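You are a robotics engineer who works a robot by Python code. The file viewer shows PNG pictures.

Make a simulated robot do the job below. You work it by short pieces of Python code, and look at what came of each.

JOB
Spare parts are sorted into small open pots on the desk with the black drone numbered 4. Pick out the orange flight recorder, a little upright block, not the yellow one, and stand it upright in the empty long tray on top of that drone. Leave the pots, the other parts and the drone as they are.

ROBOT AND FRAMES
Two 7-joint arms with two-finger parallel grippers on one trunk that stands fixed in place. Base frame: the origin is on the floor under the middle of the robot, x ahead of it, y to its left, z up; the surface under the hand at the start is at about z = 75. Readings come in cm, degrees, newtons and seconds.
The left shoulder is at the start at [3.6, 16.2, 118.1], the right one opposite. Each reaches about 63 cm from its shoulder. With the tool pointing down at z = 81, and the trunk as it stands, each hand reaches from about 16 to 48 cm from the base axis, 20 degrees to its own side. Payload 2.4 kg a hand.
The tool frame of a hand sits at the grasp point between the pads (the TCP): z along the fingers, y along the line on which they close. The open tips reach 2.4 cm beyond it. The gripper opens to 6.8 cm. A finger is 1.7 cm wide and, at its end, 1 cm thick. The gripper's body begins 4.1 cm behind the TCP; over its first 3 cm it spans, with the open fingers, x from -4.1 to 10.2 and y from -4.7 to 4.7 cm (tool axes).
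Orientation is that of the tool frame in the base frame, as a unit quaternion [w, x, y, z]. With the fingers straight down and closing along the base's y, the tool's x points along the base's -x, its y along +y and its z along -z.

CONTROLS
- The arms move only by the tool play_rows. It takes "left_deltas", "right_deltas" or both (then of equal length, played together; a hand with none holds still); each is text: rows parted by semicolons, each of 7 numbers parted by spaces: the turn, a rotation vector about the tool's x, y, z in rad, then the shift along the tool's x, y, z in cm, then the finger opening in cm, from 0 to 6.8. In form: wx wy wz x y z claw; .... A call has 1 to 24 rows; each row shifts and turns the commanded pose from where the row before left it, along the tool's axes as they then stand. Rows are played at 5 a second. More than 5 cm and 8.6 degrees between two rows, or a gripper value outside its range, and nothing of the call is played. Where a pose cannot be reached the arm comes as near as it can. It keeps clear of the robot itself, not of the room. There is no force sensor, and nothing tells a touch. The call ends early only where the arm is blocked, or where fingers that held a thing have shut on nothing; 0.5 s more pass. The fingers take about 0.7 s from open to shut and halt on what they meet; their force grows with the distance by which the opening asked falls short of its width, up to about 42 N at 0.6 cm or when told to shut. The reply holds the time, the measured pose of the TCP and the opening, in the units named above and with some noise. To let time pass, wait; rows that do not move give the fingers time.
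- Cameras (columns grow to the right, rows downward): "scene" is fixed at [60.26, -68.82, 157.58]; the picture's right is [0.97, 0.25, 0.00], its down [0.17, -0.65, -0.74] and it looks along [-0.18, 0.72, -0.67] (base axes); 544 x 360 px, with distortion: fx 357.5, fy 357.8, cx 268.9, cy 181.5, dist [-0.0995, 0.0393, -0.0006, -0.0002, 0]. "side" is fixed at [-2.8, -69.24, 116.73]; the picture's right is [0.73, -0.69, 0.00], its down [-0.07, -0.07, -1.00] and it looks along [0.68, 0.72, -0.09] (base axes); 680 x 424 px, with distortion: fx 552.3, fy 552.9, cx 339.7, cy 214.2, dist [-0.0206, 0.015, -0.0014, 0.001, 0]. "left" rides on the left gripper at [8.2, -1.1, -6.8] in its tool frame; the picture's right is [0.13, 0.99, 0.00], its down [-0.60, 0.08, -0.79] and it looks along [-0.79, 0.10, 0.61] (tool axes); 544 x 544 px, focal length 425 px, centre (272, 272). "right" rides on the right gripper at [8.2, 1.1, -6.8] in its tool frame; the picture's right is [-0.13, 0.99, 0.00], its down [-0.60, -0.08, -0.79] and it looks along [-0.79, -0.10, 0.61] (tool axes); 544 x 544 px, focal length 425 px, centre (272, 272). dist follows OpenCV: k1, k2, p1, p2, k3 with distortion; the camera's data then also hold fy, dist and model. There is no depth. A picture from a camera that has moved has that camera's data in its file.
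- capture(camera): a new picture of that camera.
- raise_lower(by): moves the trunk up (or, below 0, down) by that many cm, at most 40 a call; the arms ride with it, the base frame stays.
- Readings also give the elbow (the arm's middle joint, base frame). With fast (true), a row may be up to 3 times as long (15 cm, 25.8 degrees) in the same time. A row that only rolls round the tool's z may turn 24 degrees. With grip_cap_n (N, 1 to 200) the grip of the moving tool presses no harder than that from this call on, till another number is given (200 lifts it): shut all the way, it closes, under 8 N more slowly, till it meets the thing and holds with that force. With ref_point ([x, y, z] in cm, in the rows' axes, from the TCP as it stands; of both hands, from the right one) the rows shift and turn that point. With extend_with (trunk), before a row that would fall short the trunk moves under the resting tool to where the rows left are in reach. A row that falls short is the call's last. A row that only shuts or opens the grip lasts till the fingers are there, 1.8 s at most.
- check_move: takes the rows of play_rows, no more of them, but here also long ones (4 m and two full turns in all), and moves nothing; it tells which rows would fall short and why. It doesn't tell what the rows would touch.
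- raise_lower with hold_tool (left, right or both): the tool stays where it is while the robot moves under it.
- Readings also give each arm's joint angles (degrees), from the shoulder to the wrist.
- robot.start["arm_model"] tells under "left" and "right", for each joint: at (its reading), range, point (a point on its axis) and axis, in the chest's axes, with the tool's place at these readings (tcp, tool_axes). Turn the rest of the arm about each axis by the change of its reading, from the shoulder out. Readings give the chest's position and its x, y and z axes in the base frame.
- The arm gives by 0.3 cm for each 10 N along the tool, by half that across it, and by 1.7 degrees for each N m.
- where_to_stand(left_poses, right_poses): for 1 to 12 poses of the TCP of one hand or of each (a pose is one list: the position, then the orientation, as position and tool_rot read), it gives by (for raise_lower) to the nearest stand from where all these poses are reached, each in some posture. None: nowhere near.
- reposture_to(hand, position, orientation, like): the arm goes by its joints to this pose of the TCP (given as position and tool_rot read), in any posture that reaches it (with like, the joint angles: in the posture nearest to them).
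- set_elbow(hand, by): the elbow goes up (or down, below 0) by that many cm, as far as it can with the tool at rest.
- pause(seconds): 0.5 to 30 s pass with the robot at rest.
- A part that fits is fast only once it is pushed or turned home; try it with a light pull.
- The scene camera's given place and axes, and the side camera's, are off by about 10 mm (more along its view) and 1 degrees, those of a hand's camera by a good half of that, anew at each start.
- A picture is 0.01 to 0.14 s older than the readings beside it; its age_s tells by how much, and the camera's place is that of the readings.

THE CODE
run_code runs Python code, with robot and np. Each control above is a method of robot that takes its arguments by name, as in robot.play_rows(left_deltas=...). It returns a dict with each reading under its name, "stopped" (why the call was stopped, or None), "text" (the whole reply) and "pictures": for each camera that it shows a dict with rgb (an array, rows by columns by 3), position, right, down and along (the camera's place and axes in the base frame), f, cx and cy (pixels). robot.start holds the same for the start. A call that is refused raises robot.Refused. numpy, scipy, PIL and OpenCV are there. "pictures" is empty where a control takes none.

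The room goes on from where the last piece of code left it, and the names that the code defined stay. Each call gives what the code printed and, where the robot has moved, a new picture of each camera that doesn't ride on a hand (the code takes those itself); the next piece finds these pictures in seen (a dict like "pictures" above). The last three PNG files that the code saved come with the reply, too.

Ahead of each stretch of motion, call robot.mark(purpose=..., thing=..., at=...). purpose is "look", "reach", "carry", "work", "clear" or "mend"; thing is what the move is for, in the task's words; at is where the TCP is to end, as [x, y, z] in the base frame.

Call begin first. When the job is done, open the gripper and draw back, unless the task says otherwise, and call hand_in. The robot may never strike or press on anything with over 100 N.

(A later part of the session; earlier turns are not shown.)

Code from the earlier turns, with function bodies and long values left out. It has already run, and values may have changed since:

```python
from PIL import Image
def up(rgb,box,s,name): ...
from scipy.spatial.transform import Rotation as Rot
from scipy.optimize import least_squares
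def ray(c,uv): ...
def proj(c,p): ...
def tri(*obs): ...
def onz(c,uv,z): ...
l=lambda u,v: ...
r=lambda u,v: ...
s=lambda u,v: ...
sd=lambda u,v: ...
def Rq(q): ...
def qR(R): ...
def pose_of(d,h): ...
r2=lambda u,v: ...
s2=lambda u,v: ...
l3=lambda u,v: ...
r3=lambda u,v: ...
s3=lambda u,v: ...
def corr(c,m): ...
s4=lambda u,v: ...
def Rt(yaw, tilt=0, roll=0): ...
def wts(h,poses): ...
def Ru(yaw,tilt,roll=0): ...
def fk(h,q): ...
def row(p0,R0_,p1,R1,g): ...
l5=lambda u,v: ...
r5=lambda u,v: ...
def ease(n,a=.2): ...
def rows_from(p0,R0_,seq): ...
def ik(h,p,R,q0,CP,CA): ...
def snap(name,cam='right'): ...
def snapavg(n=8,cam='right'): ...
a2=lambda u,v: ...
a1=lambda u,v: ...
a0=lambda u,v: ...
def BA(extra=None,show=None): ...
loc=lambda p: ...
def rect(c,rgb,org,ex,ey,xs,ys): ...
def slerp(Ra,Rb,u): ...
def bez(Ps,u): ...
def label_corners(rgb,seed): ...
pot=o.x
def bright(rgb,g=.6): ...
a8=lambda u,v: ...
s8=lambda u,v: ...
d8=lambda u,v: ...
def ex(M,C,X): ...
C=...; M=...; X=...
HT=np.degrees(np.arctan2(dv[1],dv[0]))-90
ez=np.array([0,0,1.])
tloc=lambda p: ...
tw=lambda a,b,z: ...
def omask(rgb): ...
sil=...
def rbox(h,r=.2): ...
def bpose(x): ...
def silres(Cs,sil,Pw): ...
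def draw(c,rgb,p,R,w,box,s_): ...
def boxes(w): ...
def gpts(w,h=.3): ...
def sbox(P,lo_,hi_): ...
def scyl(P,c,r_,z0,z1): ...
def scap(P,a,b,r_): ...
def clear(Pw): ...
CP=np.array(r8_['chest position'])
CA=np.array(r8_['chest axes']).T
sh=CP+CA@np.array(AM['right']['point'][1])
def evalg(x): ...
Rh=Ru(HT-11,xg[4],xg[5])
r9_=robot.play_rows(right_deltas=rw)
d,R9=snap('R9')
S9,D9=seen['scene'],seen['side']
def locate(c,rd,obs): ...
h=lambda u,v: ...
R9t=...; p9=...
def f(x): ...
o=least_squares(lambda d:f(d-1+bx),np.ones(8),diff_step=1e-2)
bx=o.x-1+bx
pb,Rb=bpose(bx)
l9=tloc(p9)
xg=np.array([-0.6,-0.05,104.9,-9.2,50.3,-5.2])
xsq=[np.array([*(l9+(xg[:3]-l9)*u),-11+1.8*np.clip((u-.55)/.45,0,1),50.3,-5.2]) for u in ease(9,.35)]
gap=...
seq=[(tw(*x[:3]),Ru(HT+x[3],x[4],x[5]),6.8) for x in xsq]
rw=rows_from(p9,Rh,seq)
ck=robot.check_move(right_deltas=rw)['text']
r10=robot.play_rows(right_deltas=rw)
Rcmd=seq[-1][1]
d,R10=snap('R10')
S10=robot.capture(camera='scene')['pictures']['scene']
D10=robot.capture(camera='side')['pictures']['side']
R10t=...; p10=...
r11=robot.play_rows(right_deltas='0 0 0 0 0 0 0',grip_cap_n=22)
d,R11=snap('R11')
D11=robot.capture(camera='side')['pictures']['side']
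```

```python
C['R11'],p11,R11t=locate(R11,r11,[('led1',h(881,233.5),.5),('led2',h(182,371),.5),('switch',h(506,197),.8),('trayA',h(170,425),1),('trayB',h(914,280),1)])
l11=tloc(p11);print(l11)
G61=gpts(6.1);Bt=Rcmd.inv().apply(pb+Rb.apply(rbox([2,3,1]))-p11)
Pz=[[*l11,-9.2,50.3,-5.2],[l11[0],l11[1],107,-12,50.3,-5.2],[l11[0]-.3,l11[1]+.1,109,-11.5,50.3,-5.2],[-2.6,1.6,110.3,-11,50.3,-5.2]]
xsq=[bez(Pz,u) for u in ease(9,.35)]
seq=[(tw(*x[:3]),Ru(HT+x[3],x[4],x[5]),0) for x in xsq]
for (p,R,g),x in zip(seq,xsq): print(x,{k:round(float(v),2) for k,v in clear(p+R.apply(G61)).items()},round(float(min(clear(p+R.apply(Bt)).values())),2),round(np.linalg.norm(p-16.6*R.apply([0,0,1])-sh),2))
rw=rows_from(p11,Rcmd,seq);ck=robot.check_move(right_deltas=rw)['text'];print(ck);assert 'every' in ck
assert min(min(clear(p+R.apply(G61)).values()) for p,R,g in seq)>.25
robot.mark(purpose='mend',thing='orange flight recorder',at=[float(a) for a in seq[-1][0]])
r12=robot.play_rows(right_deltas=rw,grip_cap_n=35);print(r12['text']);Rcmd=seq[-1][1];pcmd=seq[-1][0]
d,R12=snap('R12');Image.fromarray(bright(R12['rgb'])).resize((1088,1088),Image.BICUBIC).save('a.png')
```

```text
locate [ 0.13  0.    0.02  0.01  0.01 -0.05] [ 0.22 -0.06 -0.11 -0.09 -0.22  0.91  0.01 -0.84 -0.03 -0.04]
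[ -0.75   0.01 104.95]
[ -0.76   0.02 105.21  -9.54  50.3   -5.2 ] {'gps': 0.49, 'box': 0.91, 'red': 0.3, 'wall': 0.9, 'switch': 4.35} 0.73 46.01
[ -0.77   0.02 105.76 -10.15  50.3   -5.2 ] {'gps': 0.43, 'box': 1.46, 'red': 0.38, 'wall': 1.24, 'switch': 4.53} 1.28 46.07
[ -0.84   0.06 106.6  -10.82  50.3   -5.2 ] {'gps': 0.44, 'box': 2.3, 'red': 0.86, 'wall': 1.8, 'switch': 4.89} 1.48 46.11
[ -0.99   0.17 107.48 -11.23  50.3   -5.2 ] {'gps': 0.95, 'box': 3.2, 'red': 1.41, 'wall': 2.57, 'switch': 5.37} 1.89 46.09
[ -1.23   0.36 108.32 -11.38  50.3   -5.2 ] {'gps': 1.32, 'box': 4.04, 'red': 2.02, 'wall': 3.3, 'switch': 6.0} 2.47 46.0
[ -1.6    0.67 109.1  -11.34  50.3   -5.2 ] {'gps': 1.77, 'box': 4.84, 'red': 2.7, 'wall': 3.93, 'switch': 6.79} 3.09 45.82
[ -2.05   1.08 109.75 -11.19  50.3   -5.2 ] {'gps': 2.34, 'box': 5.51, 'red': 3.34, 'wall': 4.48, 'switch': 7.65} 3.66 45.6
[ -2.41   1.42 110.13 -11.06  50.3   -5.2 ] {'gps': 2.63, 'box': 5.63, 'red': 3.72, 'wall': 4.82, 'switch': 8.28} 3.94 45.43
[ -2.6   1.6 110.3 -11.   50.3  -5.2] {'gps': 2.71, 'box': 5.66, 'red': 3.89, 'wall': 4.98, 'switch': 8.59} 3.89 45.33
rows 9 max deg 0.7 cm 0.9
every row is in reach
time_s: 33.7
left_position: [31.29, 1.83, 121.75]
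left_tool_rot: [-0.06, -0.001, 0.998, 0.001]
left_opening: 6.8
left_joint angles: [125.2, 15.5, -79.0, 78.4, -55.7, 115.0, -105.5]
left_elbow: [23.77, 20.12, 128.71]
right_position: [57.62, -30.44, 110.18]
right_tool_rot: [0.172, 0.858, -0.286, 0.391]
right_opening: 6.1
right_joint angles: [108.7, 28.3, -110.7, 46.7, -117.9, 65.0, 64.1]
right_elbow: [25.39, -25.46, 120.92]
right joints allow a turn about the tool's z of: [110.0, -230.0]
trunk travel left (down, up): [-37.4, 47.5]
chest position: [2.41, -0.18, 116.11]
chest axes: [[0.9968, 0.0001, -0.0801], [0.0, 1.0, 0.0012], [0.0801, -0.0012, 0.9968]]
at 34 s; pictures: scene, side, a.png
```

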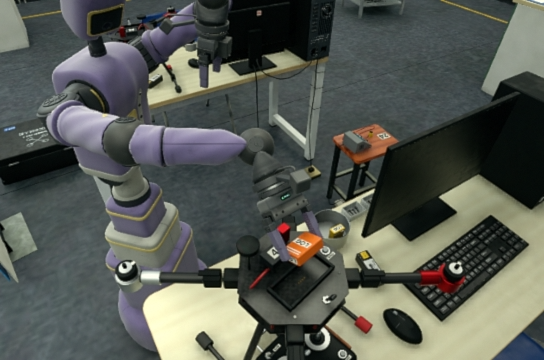

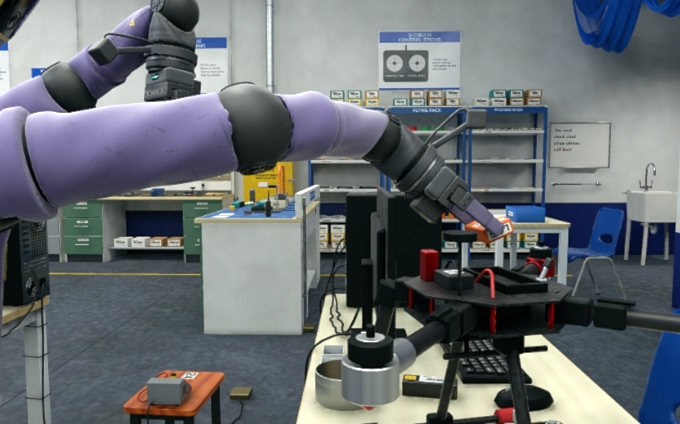

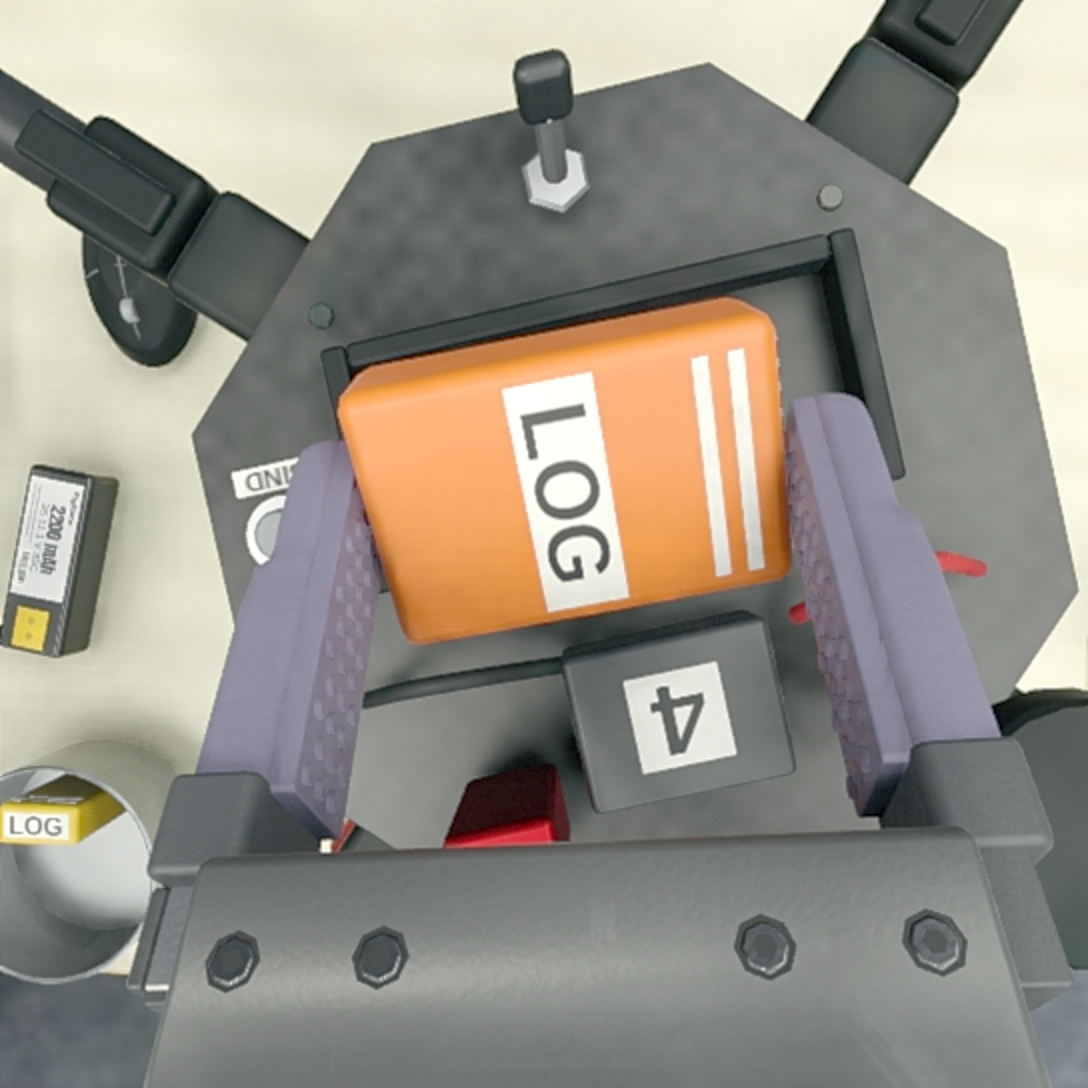

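```python
Rbt=R10t.inv()*Rb;pbt=R10t.inv().apply(pb-p10)+[0.03,0,0.04]
_ob=boxes
def boxes2(w): return [b if b[0][0]<7 else ((8.3,12.2),(-.6,2.2),(-9.6,-6.1)) for b in _ob(w)]
camcube=np.array([[.602*f_+.799*u_,y,.799*f_-.602*u_] for f_ in np.linspace(-1.2,1.3,5) for u_ in np.linspace(11.3,14.3,5) for y in np.linspace(-.6,2.2,5)])
def gp(w,h_=.4):
    G=gpts(w,h_);return np.vstack([G[G[:,0]<7],camcube])
ZD=74.9
def clear2(Pw):
    c=clear(Pw)
    c.update(plate=scyl(Pw,[57.6,-32.2],10.7,96,101.85).min(),arm=min(scap(Pw,[50,-34,100],[29.2,-39.1,100],2).min(),scyl(Pw,[29.2,-39.1],2.4,97.5,104).min()),
     fold=min(scap(Pw,[54.5,-18.8,100],[53.5,-15,84],2.4).min(),scap(Pw,[53.6,-16,84],[52.7,-12.5,85],2.4).min()),left=scyl(Pw,[31.3,1.9],5,119,150).min(),desk=Pw[:,2].min()-ZD)
    return c
def worst(c): k=min(c,key=c.get);return '%s %.1f'%(k,c[k])
def flat(phi):
    H=np.array([np.cos(np.radians(phi)),np.sin(np.radians(phi)),0]);return Rot.from_matrix(np.array([np.cross(H,-ez),H,-ez]).T),H
TP=55.;HH=4.2
def place_pose(a,b,yaw,dz=0):
    R=Ru(HT+yaw,TP);f_=np.array([np.cos(np.radians(HT+yaw)),np.sin(np.radians(HT+yaw)),0])
    return tw(a,b,101.83+HH+dz)+.3*f_-2.4*R.apply([0,0,1]),R
G52=gp(5.2)
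for a,b,yaw in ((0,0,-8),(0,0,-11),(0,.5,-6),(0,1,-3),(0,1,-5),(0,1.6,0),(0,2,0)):
    p,R=place_pose(a,b,yaw);print(a,b,yaw,{k:round(float(v),2) for k,v in clear(p+R.apply(G52)).items()},round(np.linalg.norm(p-16.6*R.apply([0,0,1])-sh),2))
p12,_=pose_of(r12,'right')
for phi in (-135,-145,-155,-165):
    Rf,H=flat(phi);Bc=np.array([42,-18.5,ZD+1]);Rput=Rf*Rbt.inv();pput=Bc-Rput.apply(pbt)
    Rpick=Rt(phi+180,90-TP);ppick=Bc+H*(HH-3)-.3*ez-2.4*Rpick.apply([0,0,1])
    pf,Rfin=place_pose(0,1,-4)
    s_=[(np.array([42,-19,112.]),Rput,0),(pput,Rput,0),(pput+[0,0,4],Rput,0),(ppick+[0,0,4],Rpick,0),(ppick,Rpick,0),(ppick+[0,0,8],Rpick,0),(np.array([40,-18,100.]),slerp(Rpick,Rfin,.5),0),(np.array([42,-19,116.]),slerp(Rpick,Rfin,.7),0),(pf+[0,0,5],Rfin,0),(pf,Rfin,0)]
    print(phi,pput,ppick,np.degrees((Rput.inv()*Rpick).magnitude()),np.degrees((Rpick.inv()*Rfin).as_rotvec()),robot.check_move(right_deltas=rows_from(p12,Rcmd,s_))['text'])
    q=np.array(r12['right_joint angles'])
    if phi==-145:
      for p,R,g in s_:
        q,e=ik('right',p,R,q,CP,CA);Ps=fk('right',q)[2];print('  ',p,q.round(),round(e,2),'elbow',CP+CA@Ps[3],worst(clear2(p+R.apply(G52))))
```

```text
0 0 -8 {'gps': 0.28, 'box': 2.73, 'red': 0.7, 'wall': 2.92, 'switch': 5.9} 44.37
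0 0 -11 {'gps': 0.53, 'box': 2.73, 'red': 0.74, 'wall': 2.83, 'switch': 5.77} 44.78
0 0.5 -6 {'gps': 0.52, 'box': 2.73, 'red': 0.66, 'wall': 2.8, 'switch': 6.19} 44.3
0 1 -3 {'gps': 0.69, 'box': 2.73, 'red': 0.63, 'wall': 2.61, 'switch': 6.06} 44.13
0 1 -5 {'gps': 0.85, 'box': 2.73, 'red': 0.64, 'wall': 2.61, 'switch': 6.14} 44.36
0 1.6 0 {'gps': 0.98, 'box': 2.73, 'red': 0.63, 'wall': 2.49, 'switch': 5.81} 44.04
0 2 0 {'gps': 1.33, 'box': 2.73, 'red': 0.63, 'wall': 2.48, 'switch': 5.76} 44.18
rows 10 max deg 104.1 cm 34.2
-135 [ 41.78 -17.97  77.85] [ 40.18 -20.32  77.57] 104.1018769298968 [  18.81   64.24 -106.69] every row is in reach
rows 10 max deg 104.1 cm 34.2
-145 [ 41.88 -17.94  77.85] [ 39.89 -19.98  77.57] 104.10187692989682 [  20.57   58.62 -116.65] every row is in reach
   [ 42. -19. 112.] [ 123.   32. -108.   83.  -88.  103.  102.] 0.0 elbow [ 23.21 -26.98 125.51] left 7.8
   [ 41.88 -17.94  77.85] [  75.   17. -121.   57. -111.   64.  114.] 0.0 elbow [ 25.67 -21.15 107.04] desk 0.0
   [ 41.88 -17.94  81.85] [  82.   22. -120.   69. -111.   69.  117.] 0.0 elbow [ 26.13 -23.12 109.93] plate 3.3
   [ 39.89 -19.98  81.57] [  32.   52.  -52.   90. -119.   40.  172.] 0.01 elbow [ 12.84 -33.93 102.36] desk 4.2
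   [ 39.89 -19.98  77.57] [  31.   47.  -53.   80. -117.   34.  165.] 0.0 elbow [ 13.22 -32.31 100.71] desk 0.2
   [ 39.89 -19.98  85.57] [  26.   52.  -37.   98. -121.   52.  172.] 0.0 elbow [ 11.82 -34.13 101.99] arm 7.0
   [ 40. -18. 100.] [  65.   46.  -55.  114. -131.  104.  144.] 0.0 elbow [ 20.37 -31.99 108.29] fold 7.8
   [ 42. -19. 116.] [ 103.   41.  -70.  102. -118.  115.  118.] 0.0 elbow [ 23.12 -30.17 119.91] left 6.4
   [ 58.62 -31.51 112.41] [ 101.   31.  -86.   44. -134.   63.   56.] 0.0 elbow [ 25.63 -26.2  118.63] gps 3.5
   [ 58.62 -31.51 107.41] [  95.   32.  -88.   47. -138.   59.   63.] 0.0 elbow [ 25.48 -26.85 116.26] red 0.6
rows 10 max deg 104.1 cm 34.2
-155 [ 41.98 -17.92  77.85] [ 39.66 -19.59  77.57] 104.10187692989682 [  22.29   52.36 -126.39] every row is in reach
rows 10 max deg 104.1 cm 34.2
-165 [ 42.08 -17.93  77.85] [ 39.51 -19.17  77.57] 104.10187692989683 [  23.95   45.45 -135.85] every row is in reach
at 34 s; pictures: scene, side
```

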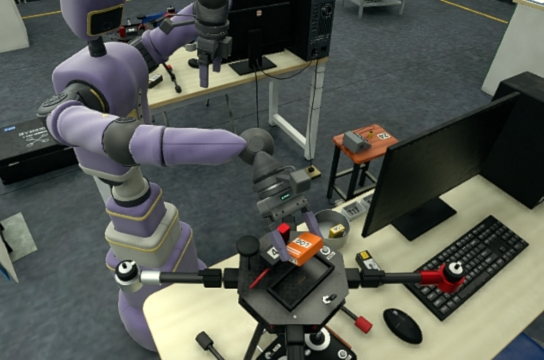

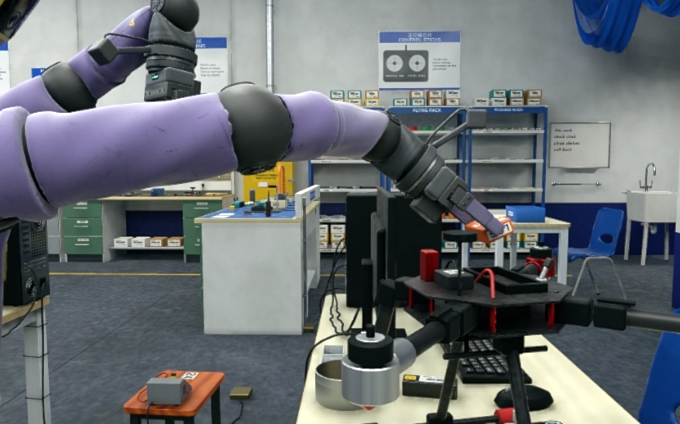

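```python
print('bin foot',tri((C['R2'],h(633,100)),(C['R3'],h(440,211)),(C['R4'],h(403,108)),(C['R6'],(290,59))))
E={'L':[(150,0),(270,140)],'R1':[h(570,0),h(632,838)],'R2':[h(557,30),h(619,835)],'R4':[h(280,10),h(326,720)],'S':[s(384,221),s(10,406),(175,282.5)]}
def f(x): return [(onz(C[k],uv,x[2])[:2]@[-np.sin(x[0]),np.cos(x[0])]-x[1]) for k,Ls in E.items() for uv in Ls]
o=least_squares(f,[.78,-37,75],loss='soft_l1',f_scale=.1);print(o.x,o.fun)
for k,uvs in (('R4',[h(700,248),h(680,776),h(520,310)]),('R3',[h(660,327),h(680,750)]),('R2',[h(820,183)]),('R8',[h(243,800)])):
    print(k,[[round(float(np.linalg.norm(onz(C[k],uv,z)[:2]-pot[:2])),2) for z in (74.6,75,75.4)] for uv in uvs])
PHI=-137;Rf,H=flat(PHI);Bc=np.array([42.3,-18,ZD+1]);Rput=Rf*Rbt.inv();pput=Bc-Rput.apply(pbt)
Bt=pbt+Rbt.apply(rbox([2,3,1]));Gc=np.vstack([gp(6.1),Bt])
def arc(Ps,us):
    t=np.linspace(0,1,400);Q=np.array([bez(Ps,a) for a in t]);L=np.r_[0,np.cumsum(np.linalg.norm(np.diff(Q,axis=0),axis=1))];return [bez(Ps,np.interp(u*L[-1],L,t)) for u in us]
sm=lambda u:(lambda a:a*a*(3-2*a))(np.clip(u,0,1))
us=ease(24,.22)
seq=[(p,slerp(Rcmd,Rput,sm(u/.5)),0) for p,u in zip(arc([p12,[49,-23,116],[37.5,-15.5,114],[39.5,-16,98],pput+[0,0,10],pput+[0,0,2.5]],us),us)]
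for p,R,g in seq:print(p,worst(clear2(p+R.apply(Gc))),'edge %.1f'%(o.x[1]-p[:2]@[-np.sin(o.x[0]),np.cos(o.x[0])]))
rw=rows_from(p12,Rcmd,seq);print(robot.check_move(right_deltas=rw)['text'])
```

```text
bin foot (array([66.34, 10.12, 74.5 ]), [[-0.2, 0.5], [-0.6, -1.6], [-0.5, -0.7], [0.9, 1.3]])
[  0.78 -37.18  75.18] [ 0.56 -0.06  0.1  -0.04  0.04 -0.16 -0.09 -0.16  0.39 -0.07  0.14]
R4 [[5.46, 5.31, 5.17], [5.38, 5.28, 5.18], [5.38, 5.25, 5.13]]
R3 [[5.41, 5.3, 5.2], [5.37, 5.28, 5.19]]
R2 [[5.51, 5.33, 5.16]]
R8 [[5.19, 5.38, 5.58]]
[ 57.26 -30.13 110.42] gps 2.2 edge 24.6
[ 56.57 -29.55 110.83] gps 2.0 edge 23.7
[ 55.53 -28.69 111.38] gps 1.8 edge 22.3
[ 54.11 -27.53 111.97] gps 1.3 edge 20.5
[ 52.28 -26.08 112.47] gps 1.8 edge 18.2
[ 50.34 -24.58 112.67] gps 2.8 edge 15.7
[ 48.4  -23.1  112.47] gps 4.1 edge 13.3
[ 46.52 -21.67 111.81] red 5.8 edge 11.0
[ 44.81 -20.36 110.63] red 7.1 edge 8.8
[ 43.38 -19.26 108.96] fold 7.3 edge 7.1
[ 42.3  -18.41 106.93] fold 7.1 edge 5.7
[ 41.56 -17.79 104.67] left 6.4 edge 4.7
[ 41.1  -17.37 102.3 ] left 5.9 edge 4.1
[ 40.86 -17.11  99.86] left 6.3 edge 3.8
[ 40.8  -16.97  97.41] plate 7.0 edge 3.6
[ 40.87 -16.93  94.95] plate 5.6 edge 3.6
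[ 41.04 -16.97  92.5 ] plate 4.2 edge 3.8
[ 41.27 -17.05  90.05] plate 3.3 edge 4.0
[ 41.54 -17.17  87.61] plate 3.0 edge 4.3
[ 41.79 -17.3   85.24] plate 2.8 edge 4.5
[ 41.97 -17.39  83.33] plate 2.7 edge 4.7
[ 42.06 -17.44  81.87] plate 3.4 edge 4.8
[ 42.1  -17.46  80.88] desk 3.0 edge 4.9
[ 42.1  -17.46  80.35] desk 2.5 edge 4.9
rows 24 max deg 4.4 cm 2.5
every row is in reach
at 34 s; pictures: scene, side
```

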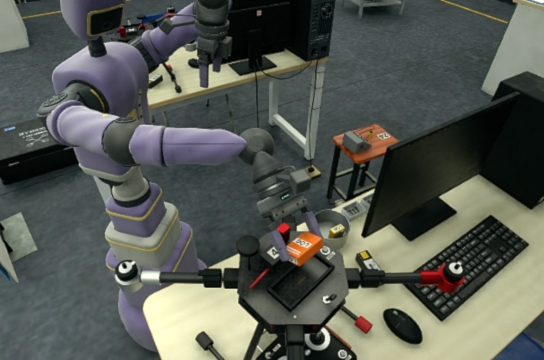

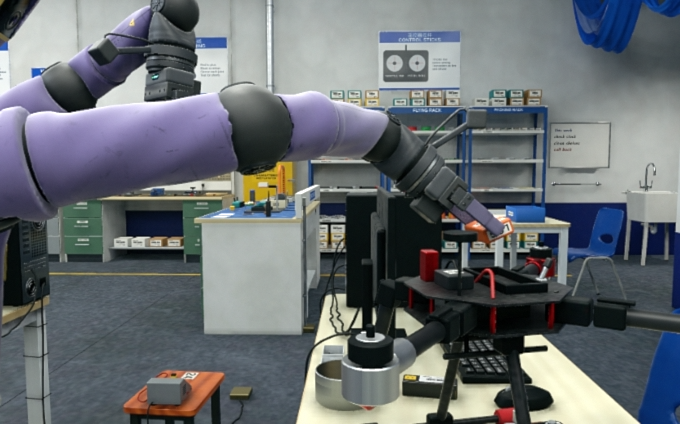

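```python
seq=[(p,slerp(Rcmd,Rput,sm(u/.5)),0) for p,u in zip(arc([p12,[52,-21,117],[38,-17.5,114],[40,-16.5,98],pput+[0,0,10],pput+[0,0,2]],us),us)]
print([worst(clear2(p+R.apply(Gc))) for p,R,g in seq])
assert min(min(clear2(p+R.apply(Gc)).values()) for p,R,g in seq)>1.9
rw=rows_from(p12,Rcmd,seq);ck=robot.check_move(right_deltas=rw)['text'];assert 'every' in ck
robot.mark(purpose='mend',thing='orange flight recorder',at=[float(a) for a in pput])
r13=robot.play_rows(right_deltas=rw);print(r13['text'],seq[-1][0],qR(Rput));Rcmd=Rput
d,R13=snap('R13');Image.fromarray(R13['rgb']).resize((1088,1088),Image.BICUBIC).save('a.png')
d,L13=snap('L13','left');Image.fromarray(L13['rgb']).save('b.png')
```

```text
['gps 2.3', 'gps 2.3', 'gps 2.5', 'gps 2.3', 'gps 2.8', 'gps 3.9', 'gps 4.7', 'red 5.6', 'red 6.6', 'fold 6.5', 'fold 6.3', 'fold 6.2', 'fold 6.5', 'fold 6.6', 'plate 6.3', 'plate 4.9', 'plate 3.7', 'plate 3.0', 'plate 2.8', 'plate 2.7', 'plate 2.9', 'desk 3.5', 'desk 2.5', 'desk 2.0']
rows 24 max deg 4.4 cm 2.5
time_s: 39.6
left_position: [31.31, 1.89, 121.74]
left_tool_rot: [-0.06, -0.001, 0.998, 0.001]
left_opening: 6.8
left_joint angles: [125.0, 15.5, -79.0, 78.4, -55.8, 115.0, -105.6]
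left_elbow: [24.17, 19.97, 128.71]
right_position: [42.28, -17.65, 79.69]
right_tool_rot: [0.138, 0.888, -0.407, 0.164]
right_opening: 6.11
right_joint angles: [77.3, 22.6, -116.6, 68.0, -118.4, 66.9, 112.2]
right_elbow: [25.49, -23.19, 108.2]
right joints allow a turn about the tool's z of: [70.0, -280.0]
trunk travel left (down, up): [-37.4, 47.5]
chest position: [2.46, -0.08, 116.26]
chest axes: [[0.9968, 0.0001, -0.0795], [0.0, 1.0, 0.0006], [0.0795, -0.0006, 0.9968]] [ 42.1  -17.46  79.85] [0.13667282629609043, 0.8886161215527832, -0.4063316091704074, 0.16302315926798605]
at 40 s; pictures: scene, side, a.png, b.png
```

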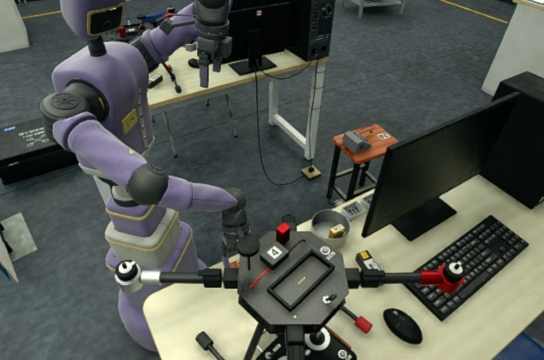

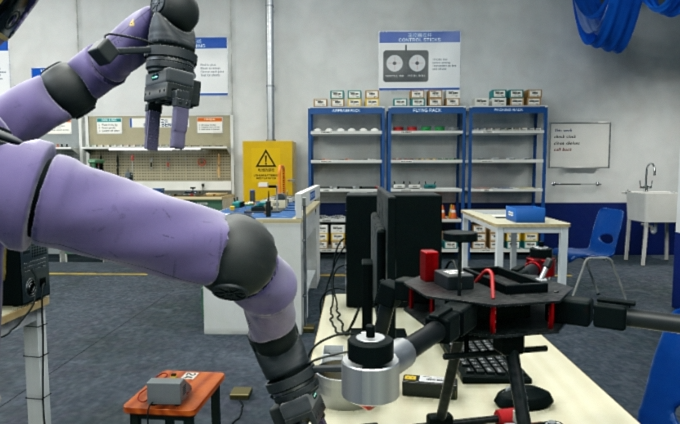

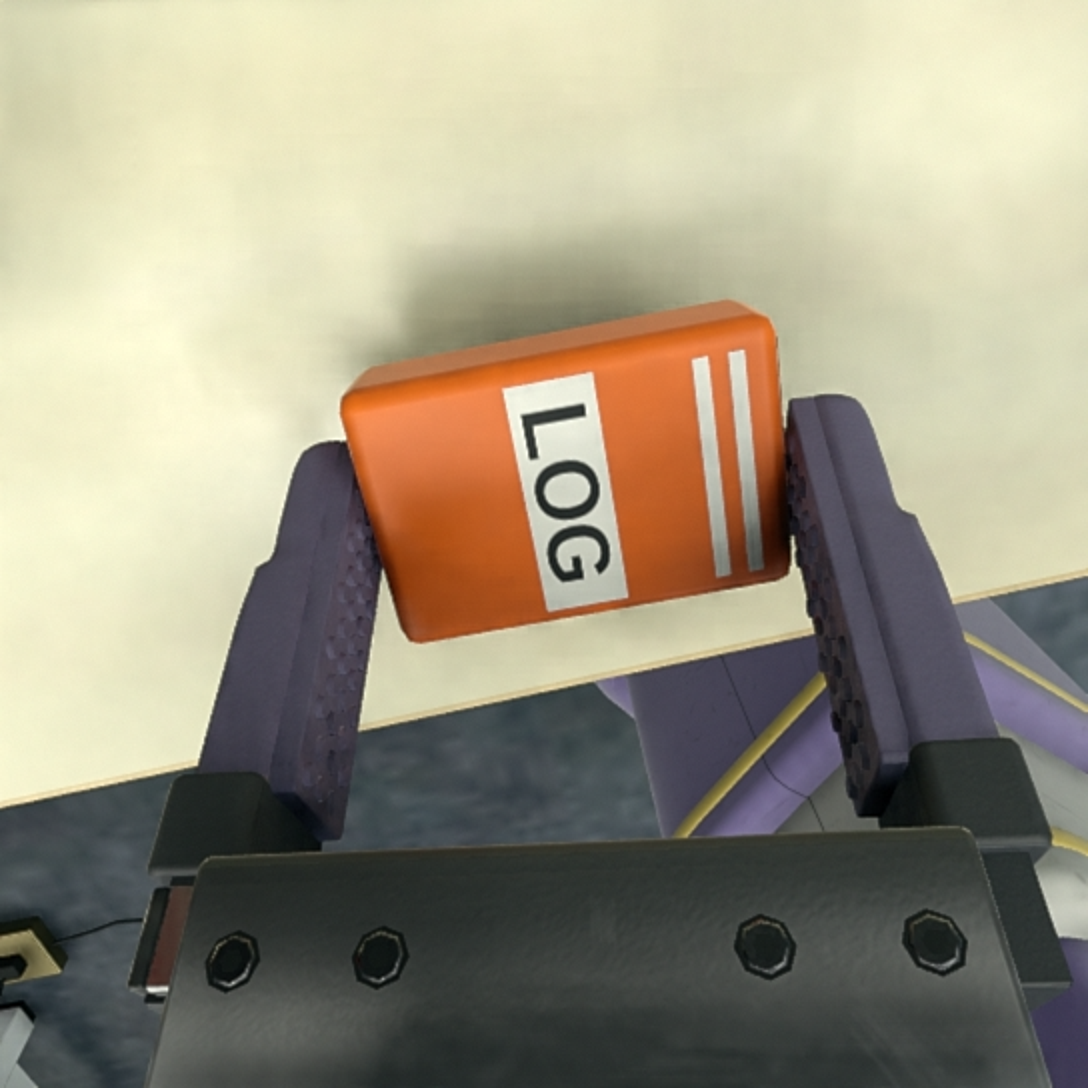

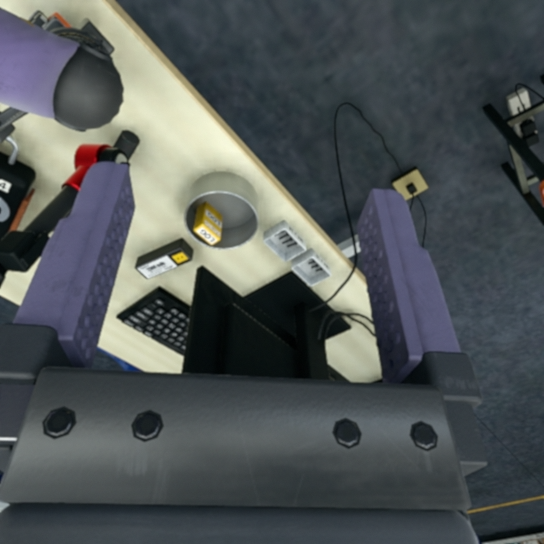

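```python
C['R13']=corr(R13,M['right'])
E={'R1':[h(564,0),h(627,838)],'R2':[h(546,30),h(610,835)],'R4':[h(269,10),h(317,720)],'R13':[h(0,807),h(500,705),h(1088,577)]}
o=least_squares(f,[.78,-37,75],loss='soft_l1',f_scale=.1);print(o.x,o.fun)
p13,_=pose_of(r13,'right');dz=77.95-79.75
seq=[(p13+[0,0,dz*u],Rput,0) for u in ease(4,.5)]
robot.mark(purpose='mend',thing='orange flight recorder',at=[float(a) for a in seq[-1][0]])
r14=robot.play_rows(right_deltas=rows_from(p13,Rput,seq));print(r14['stopped'],r14['right_position'],r14['right_opening'],r14['right_tool_rot'])
d,R14=snap('R14');Image.fromarray(R14['rgb']).resize((1088,1088),Image.BICUBIC).save('a.png')
r15=robot.play_rows(right_deltas='0 0 0 0 0 0 6.8');print(r15['stopped'],r15['right_position'],r15['right_opening'],r15['right_tool_rot'])
d,R15=snap('R15');Image.fromarray(R15['rgb']).resize((1088,1088),Image.BICUBIC).save('b.png')
```

```text
[  0.79 -37.01  74.88] [ 0.06  0.07  0.05 -0.12 -0.12 -0.18  0.03  0.1  -0.02]
rows 4 max deg 0.0 cm 0.6
None [42.22, -17.51, 78.04] 6.11 [0.139, 0.888, -0.406, 0.165]
None [42.19, -17.49, 78.0] 6.82 [0.139, 0.888, -0.406, 0.166]
at 41 s; pictures: scene, side, a.png, b.png
```

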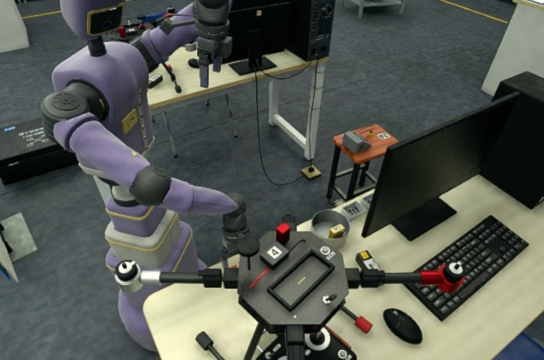

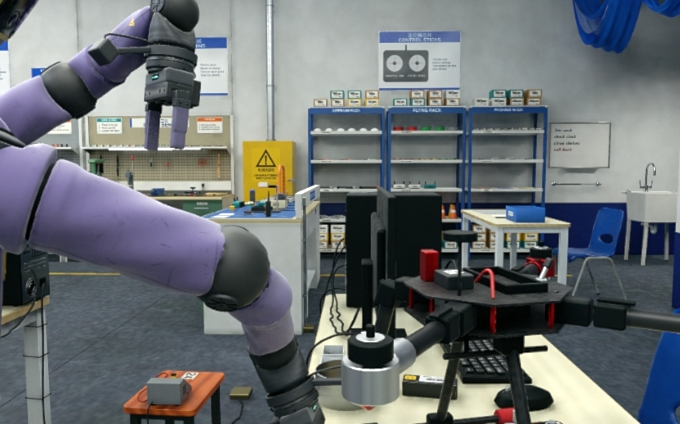

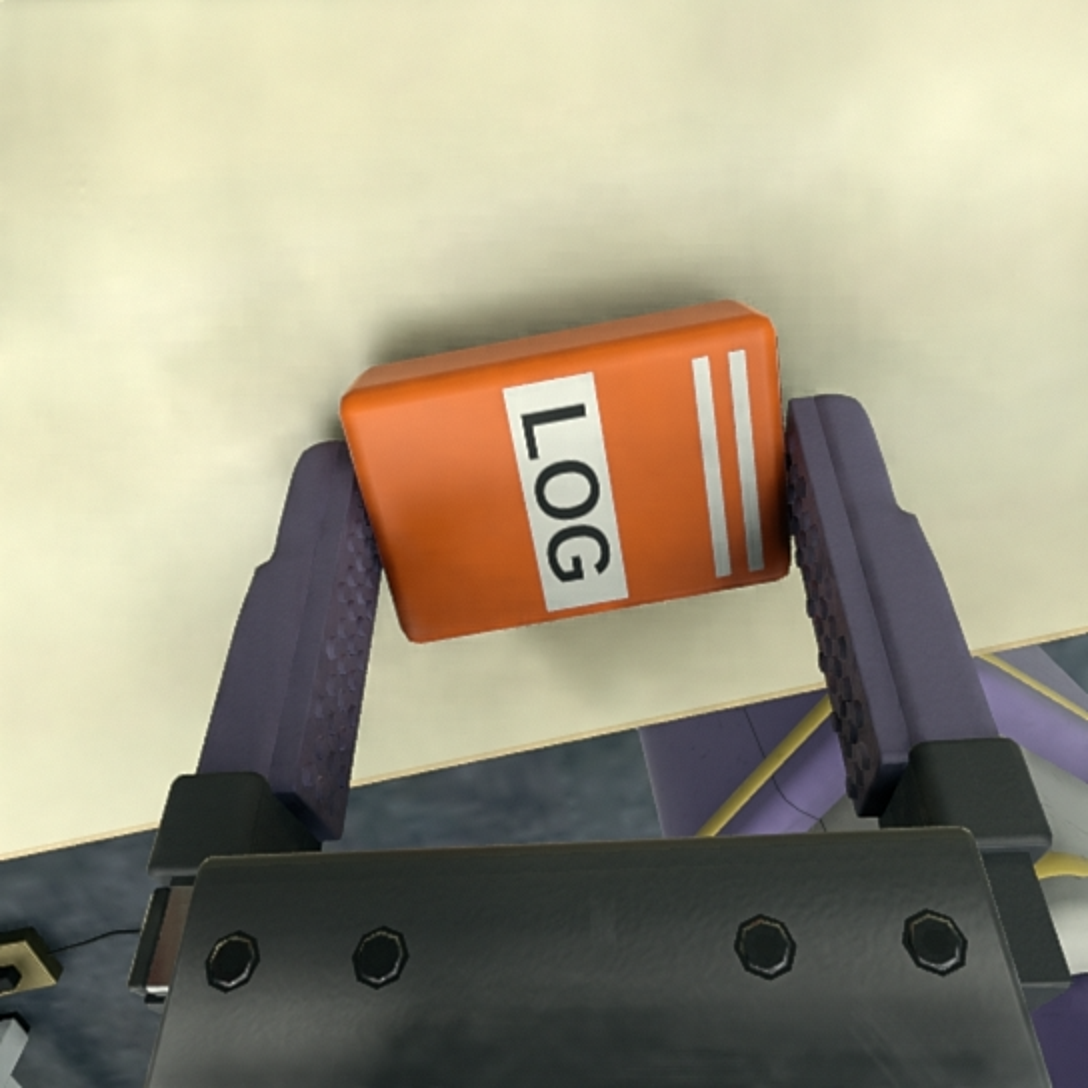

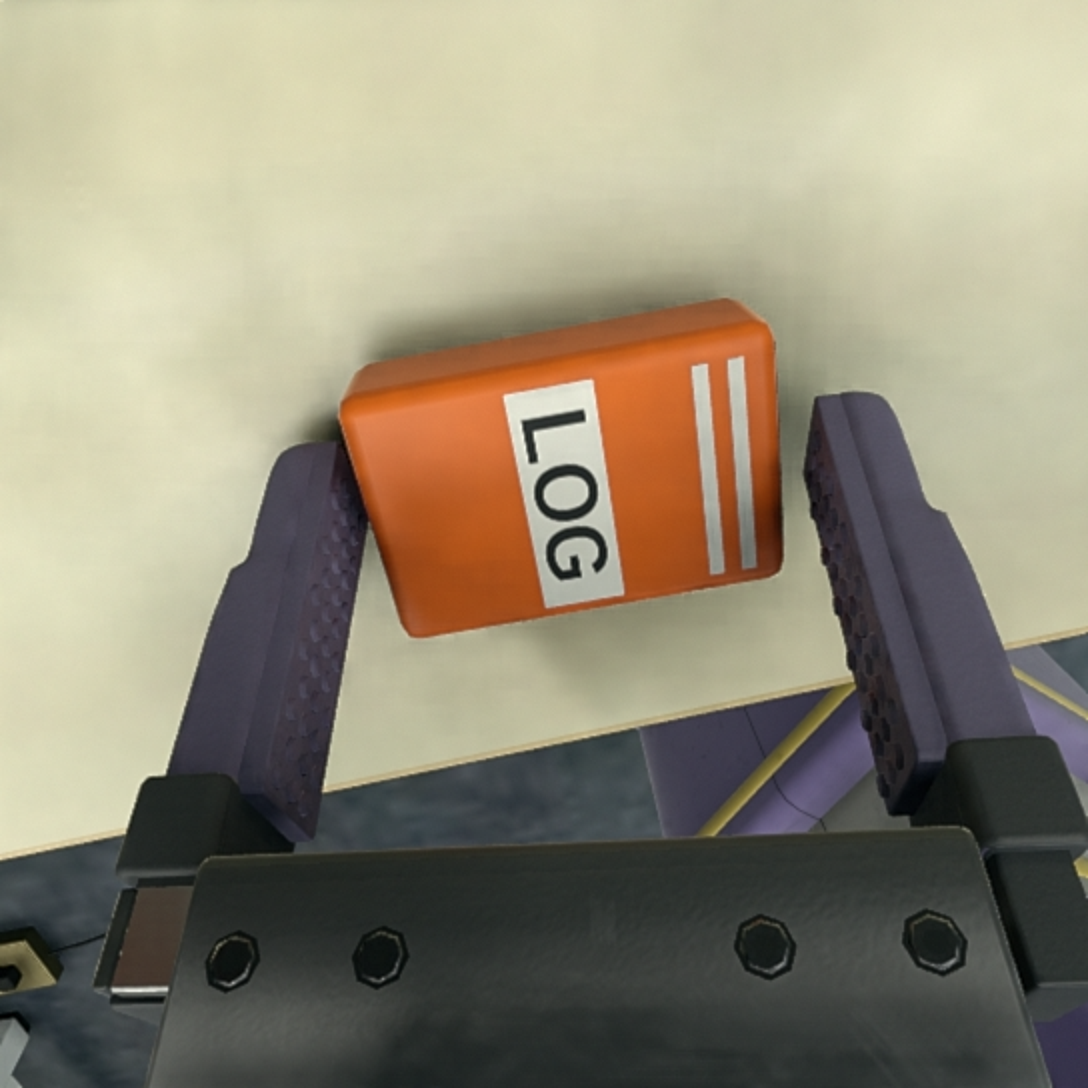

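```python
C['R15']=corr(R15,M['right'])
s15={'R15':[h(*p) for p in [(400,357),(550,329),(700,302),(752,309),(776,350),(780,450),(783,555),(740,584),(600,609),(450,634),(395,600),(372,520),(346,435),(351,381)]]}
def fitflat(sil_,x0):
    def f(x): return silres(C,sil_,x[:3]+flat(x[3])[0].apply(rbox([1.98,2.98,1])))
    o=least_squares(lambda d:f(d-1+x0),np.ones(4),diff_step=1e-2);print(o.x-1+x0,o.fun);return o.x-1+x0
xb=fitflat(s15,np.r_[Bc,PHI])
def pick_pose(xb):
    Rf,H=flat(xb[3]);R=Rt(xb[3]+180,90-TP);return xb[:3]+H*(HH-3)-.28*ez-2.4*R.apply([0,0,1]),R
HH=4.3
ppick,Rpick=pick_pose(xb);p15,_=pose_of(r15,'right');print(ppick)
seq=[(p15+[0,0,z],Rput,6.8) for z in (.4,1.3,2.3)]
us=ease(19,.25)
seq+=[(bez([p15+[0,0,3],p15+[0,0,4],ppick+[0,0,4],ppick+[0,0,2.6]],u),slerp(Rput,Rpick,u),6.8 if u<.5 else 5.6) for u in us]
Rf,H=flat(xb[3])
for p,R,g in seq:
    Pw=p+R.apply(gp(g));c=clear2(Pw);dk=c.pop('desk');print(p,worst(c),'desk %.1f block %.1f'%(dk,sbox(Rf.inv().apply(Pw-xb[:3]),[-2,-3,-1],[2,3,1]).min()))
rw=rows_from(p15,Rput,seq);ck=robot.check_move(right_deltas=rw+';'+row(seq[-1][0],Rpick,ppick,Rpick,5.6))['text'];print(ck)
# worst case for the elbow's swivel
def armclear(p,R):
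    w=p-16.6*R.apply([0,0,1]);dd=np.linalg.norm(w-sh);n=(w-sh)/dd;a=(24.06**2-22.24**2+dd**2)/(2*dd);rr=np.sqrt(max(24.06**2-a*a,0))
    e1=ez-n*(n@ez);e1/=np.linalg.norm(e1);e2=np.cross(n,e1);out=[]
    for sw in (0,30,45,60,75,90,120):
        e=sh+a*n+rr*(np.cos(np.radians(sw))*e1+np.sin(np.radians(sw))*e2);t=np.linspace(0,1,20)[:,None];Q=np.vstack([sh+(e-sh)*t,e+(w-e)*t]);c=clear2(Q);out.append(round(float(min(c['arm'],c['plate'],c['gps'])-4.2),1))
    return out
for i in (8,12,16,21):print(armclear(*seq[i][:2]))
```

```text
[  42.58  -18.17   75.76 -137.7 ] [ 0.04 -0.32 -0.19 -0.26 -0.07  0.05  0.77 -0.12 -0.59 -0.21  0.3   0.46
 -0.12 -0.12]
[ 40.6  -19.97  77.45]
[ 42.19 -17.49  78.4 ] fold 4.9 desk 0.5 block 0.3
[ 42.19 -17.49  79.3 ] fold 4.8 desk 1.4 block 0.3
[ 42.19 -17.49  80.3 ] plate 4.6 desk 2.4 block 0.7
[ 42.19 -17.49  81.04] plate 4.0 desk 3.2 block 1.4
[ 42.18 -17.5   81.12] plate 3.9 desk 3.4 block 1.6
[ 42.16 -17.54  81.22] plate 3.9 desk 3.6 block 1.8
[ 42.1  -17.62  81.33] plate 4.0 desk 3.9 block 2.0
[ 42.01 -17.76  81.43] plate 4.4 desk 3.8 block 2.0
[ 41.9  -17.94  81.49] fold 4.9 desk 3.7 block 2.0
[ 41.77 -18.15  81.51] fold 5.1 desk 3.7 block 2.0
[ 41.63 -18.37  81.5 ] fold 5.3 desk 3.6 block 2.0
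[ 41.47 -18.61  81.46] fold 5.5 desk 3.5 block 1.9
[ 41.32 -18.85  81.38] fold 6.3 desk 3.4 block 1.8
[ 41.16 -19.09  81.28] fold 6.7 desk 3.3 block 1.6
[ 41.02 -19.32  81.15] fold 7.1 desk 3.2 block 1.5
[ 40.89 -19.52  80.99] fold 7.6 desk 3.0 block 1.4
[ 40.78 -19.7   80.8 ] arm 7.2 desk 2.9 block 1.3
[ 40.69 -19.84  80.59] arm 6.9 desk 2.9 block 1.2
[ 40.63 -19.92  80.39] arm 6.8 desk 2.8 block 1.2
[ 40.61 -19.96  80.23] arm 6.8 desk 2.7 block 1.2
[ 40.6  -19.97  80.11] arm 6.9 desk 2.7 block 1.2
[ 40.6  -19.97  80.05] arm 7.0 desk 2.7 block 1.2
rows 22 max deg 6.8 cm 1.0
every row is in reach
[9.4, 9.4, 9.4, 9.4, 7.7, 7.0, 9.3]
[7.5, 7.5, 7.5, 6.5, 5.3, 5.1, 7.3]
[6.9, 6.2, 4.8, 3.7, 3.4, 3.9, 5.6]
[6.1, 4.3, 3.2, 2.9, 3.1, 3.6, 5.2]
at 41 s; pictures: scene, side
```

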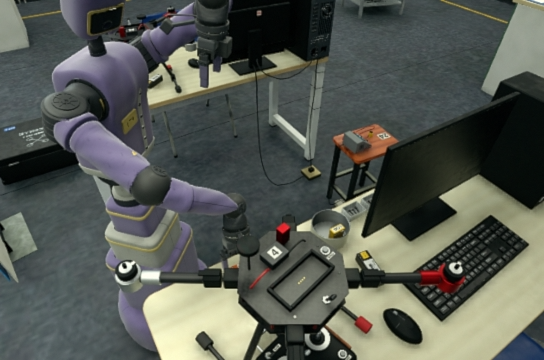

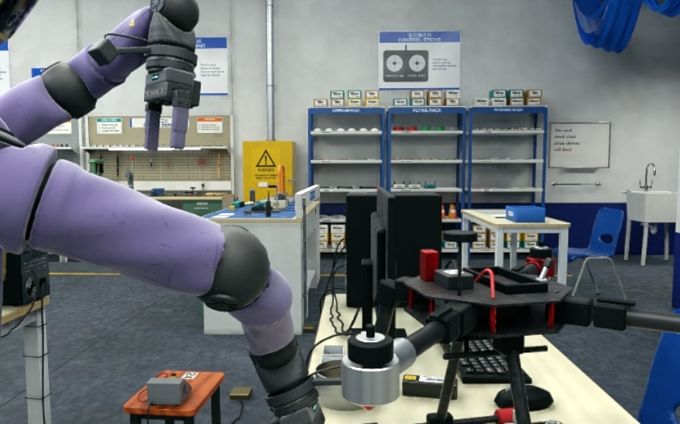

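```python
robot.mark(purpose='mend',thing='orange flight recorder',at=[float(a) for a in ppick])
r16=robot.play_rows(right_deltas=rw);print(r16['text'],seq[-1][0],qR(Rpick));Rcmd=Rpick
d,R16=snap('R16');Image.fromarray(R16['rgb']).resize((1088,1088),Image.BICUBIC).save('a.png')
```

```text
time_s: 46.3
left_position: [31.3, 1.85, 121.74]
left_tool_rot: [-0.06, -0.001, 0.998, 0.001]
left_opening: 6.8
left_joint angles: [125.1, 15.5, -79.0, 78.1, -55.9, 115.1, -105.8]
left_elbow: [24.07, 19.78, 128.4]
right_position: [40.69, -20.11, 80.04]
right_tool_rot: [0.281, -0.344, 0.889, 0.108]
right_opening: 5.62
right_joint angles: [58.3, 54.7, -91.5, 82.2, -95.9, 22.8, 160.7]
right_elbow: [16.78, -34.25, 106.39]
right joints allow a turn about the tool's z of: [10.0, -330.0]
trunk travel left (down, up): [-37.4, 47.5]
chest position: [2.34, -0.15, 116.16]
chest axes: [[0.9969, 0.0001, -0.0792], [0.0, 1.0, 0.0015], [0.0792, -0.0015, 0.9969]] [ 40.6  -19.97  80.05] [0.2804535096949128, -0.3440823246081877, 0.8894848936529062, 0.10848874022362685]
at 46 s; pictures: scene, side, a.png
```

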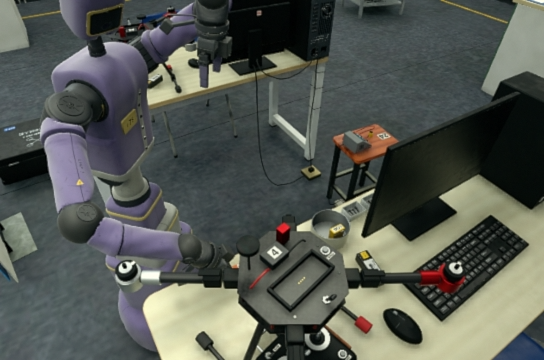

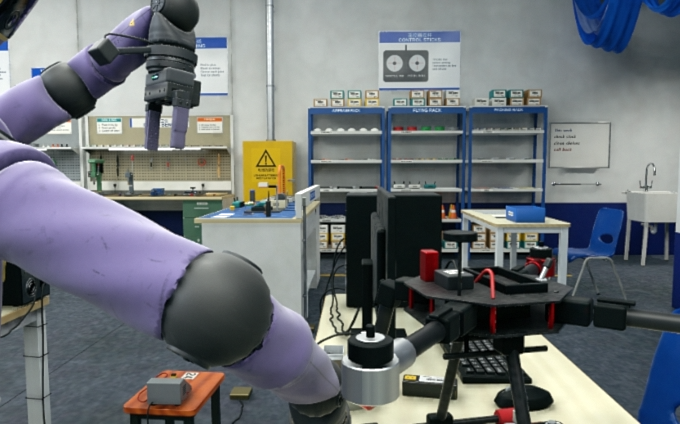

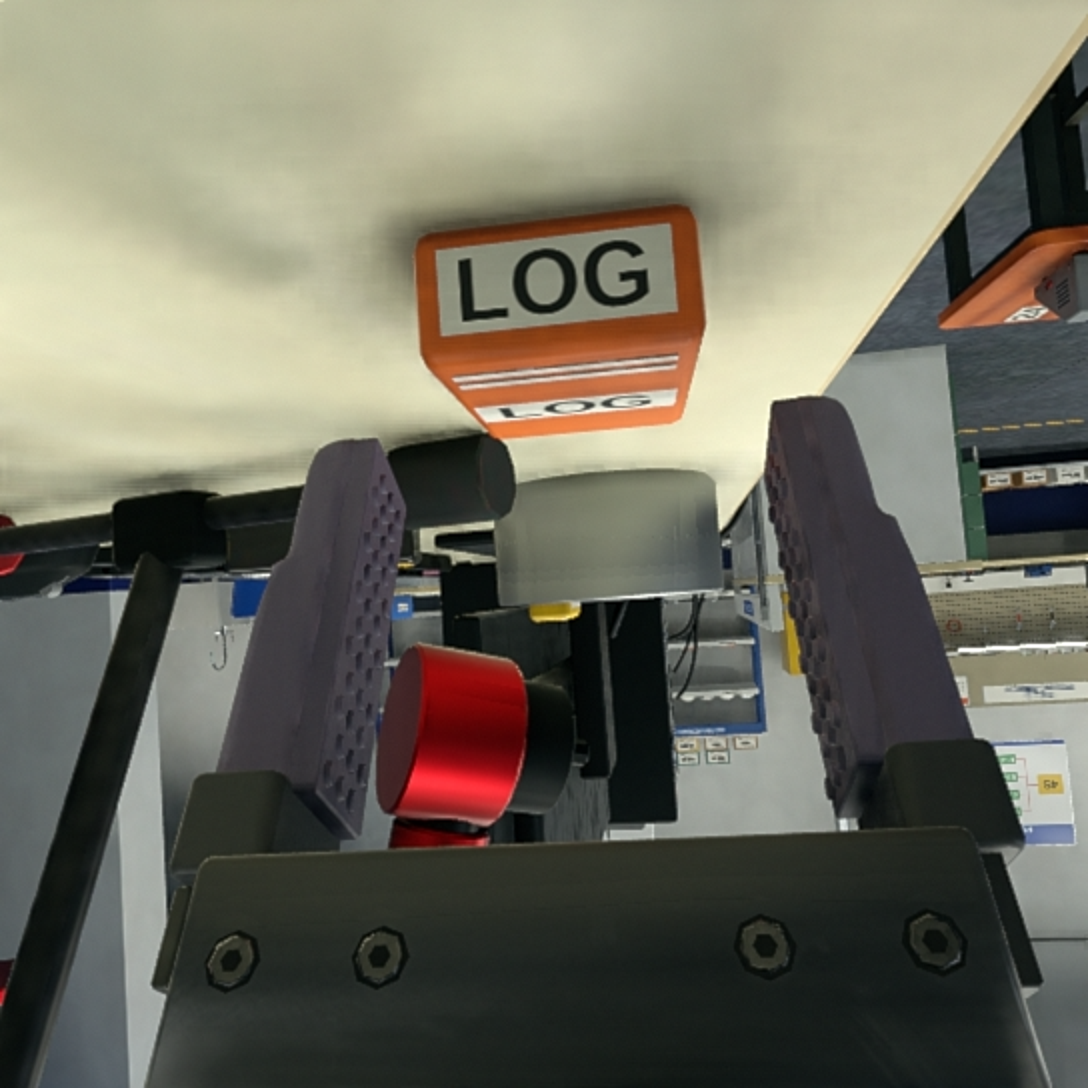

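```python
C['R16']=corr(R16,M['right'])
s16={'R16':[h(*p) for p in [(450,231),(560,217),(670,205),(698,240),(705,320),(694,375),(682,420),(600,430),(510,437),(460,400),(422,355),(416,270)]]}
lab=[(h(435,252),(1,1)),(h(671,223),(-1,1)),(h(678,312),(-1,-1)),(h(440,337),(1,-1))]
def f(x):
    Rf=flat(x[3])[0];return np.r_[silres(C,s16,x[:3]+Rf.apply(rbox([1.98,2.98,1]))),np.concatenate([proj(C['R16'],x[:3]+Rf.apply([1.6*a,3.04,.6*b]))-uv for uv,(a,b) in lab])]
o=least_squares(lambda d:f(d-1+xb),np.ones(4),diff_step=1e-2);xb2=o.x-1+xb;print(xb2,o.fun)
assert abs(xb2-xb)[:3].max()<.4
ppick,Rpick=pick_pose(xb2);p16,_=pose_of(r16,'right');print(ppick-p16)
seq=[(p16+(ppick-p16)*u,slerp(Rcmd,Rpick,u),5.6) for u in ease(5,.4)]
robot.mark(purpose='mend',thing='orange flight recorder',at=[float(a) for a in ppick])
r17=robot.play_rows(right_deltas=rows_from(p16,Rcmd,seq));Rcmd=Rpick;print(r17['stopped'],r17['right_position'],r17['right_tool_rot'],ppick)
d,R17=snap('R17');Image.fromarray(R17['rgb']).save('a.png')
if r17['stopped'] is None:
    r18=robot.play_rows(right_deltas='0 0 0 0 0 0 0',grip_cap_n=38);print(r18['text'])
    d,R18=snap('R18');Image.fromarray(bright(R18['rgb'],.75)).resize((1088,1088),Image.BICUBIC).save('b.png')
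```

```text
[  42.89  -18.06   75.97 -137.48] [ 0.93  0.52  1.11 -0.12 -0.29  0.27  0.27  0.57  1.17  0.91  0.33 -0.03
  1.15 -0.07 -0.71  0.84 -0.67 -0.02  1.35 -0.16]
[ 0.23  0.24 -2.38]
rows 5 max deg 0.1 cm 0.7
None [40.89, -19.75, 77.67] [0.281, -0.345, 0.889, 0.109] [ 40.92 -19.87  77.66]
time_s: 48.7
left_position: [31.29, 1.85, 121.75]
left_tool_rot: [-0.06, -0.001, 0.998, 0.001]
left_opening: 6.8
left_joint angles: [125.1, 15.5, -79.0, 78.2, -55.9, 115.1, -105.8]
left_elbow: [24.07, 19.78, 128.4]
right_position: [40.91, -19.77, 77.65]
right_tool_rot: [0.279, -0.346, 0.889, 0.109]
right_opening: 3.88
right_joint angles: [54.9, 50.0, -90.4, 74.7, -90.7, 20.8, 153.3]
right_elbow: [17.12, -32.99, 104.91]
right joints allow a turn about the tool's z of: [20.0, -320.0]
trunk travel left (down, up): [-37.4, 47.5]
chest position: [2.34, -0.14, 116.17]
chest axes: [[0.9969, 0.0001, -0.0792], [0.0, 1.0, 0.0014], [0.0792, -0.0014, 0.9969]]
at 49 s; pictures: scene, side, a.png, b.png
```

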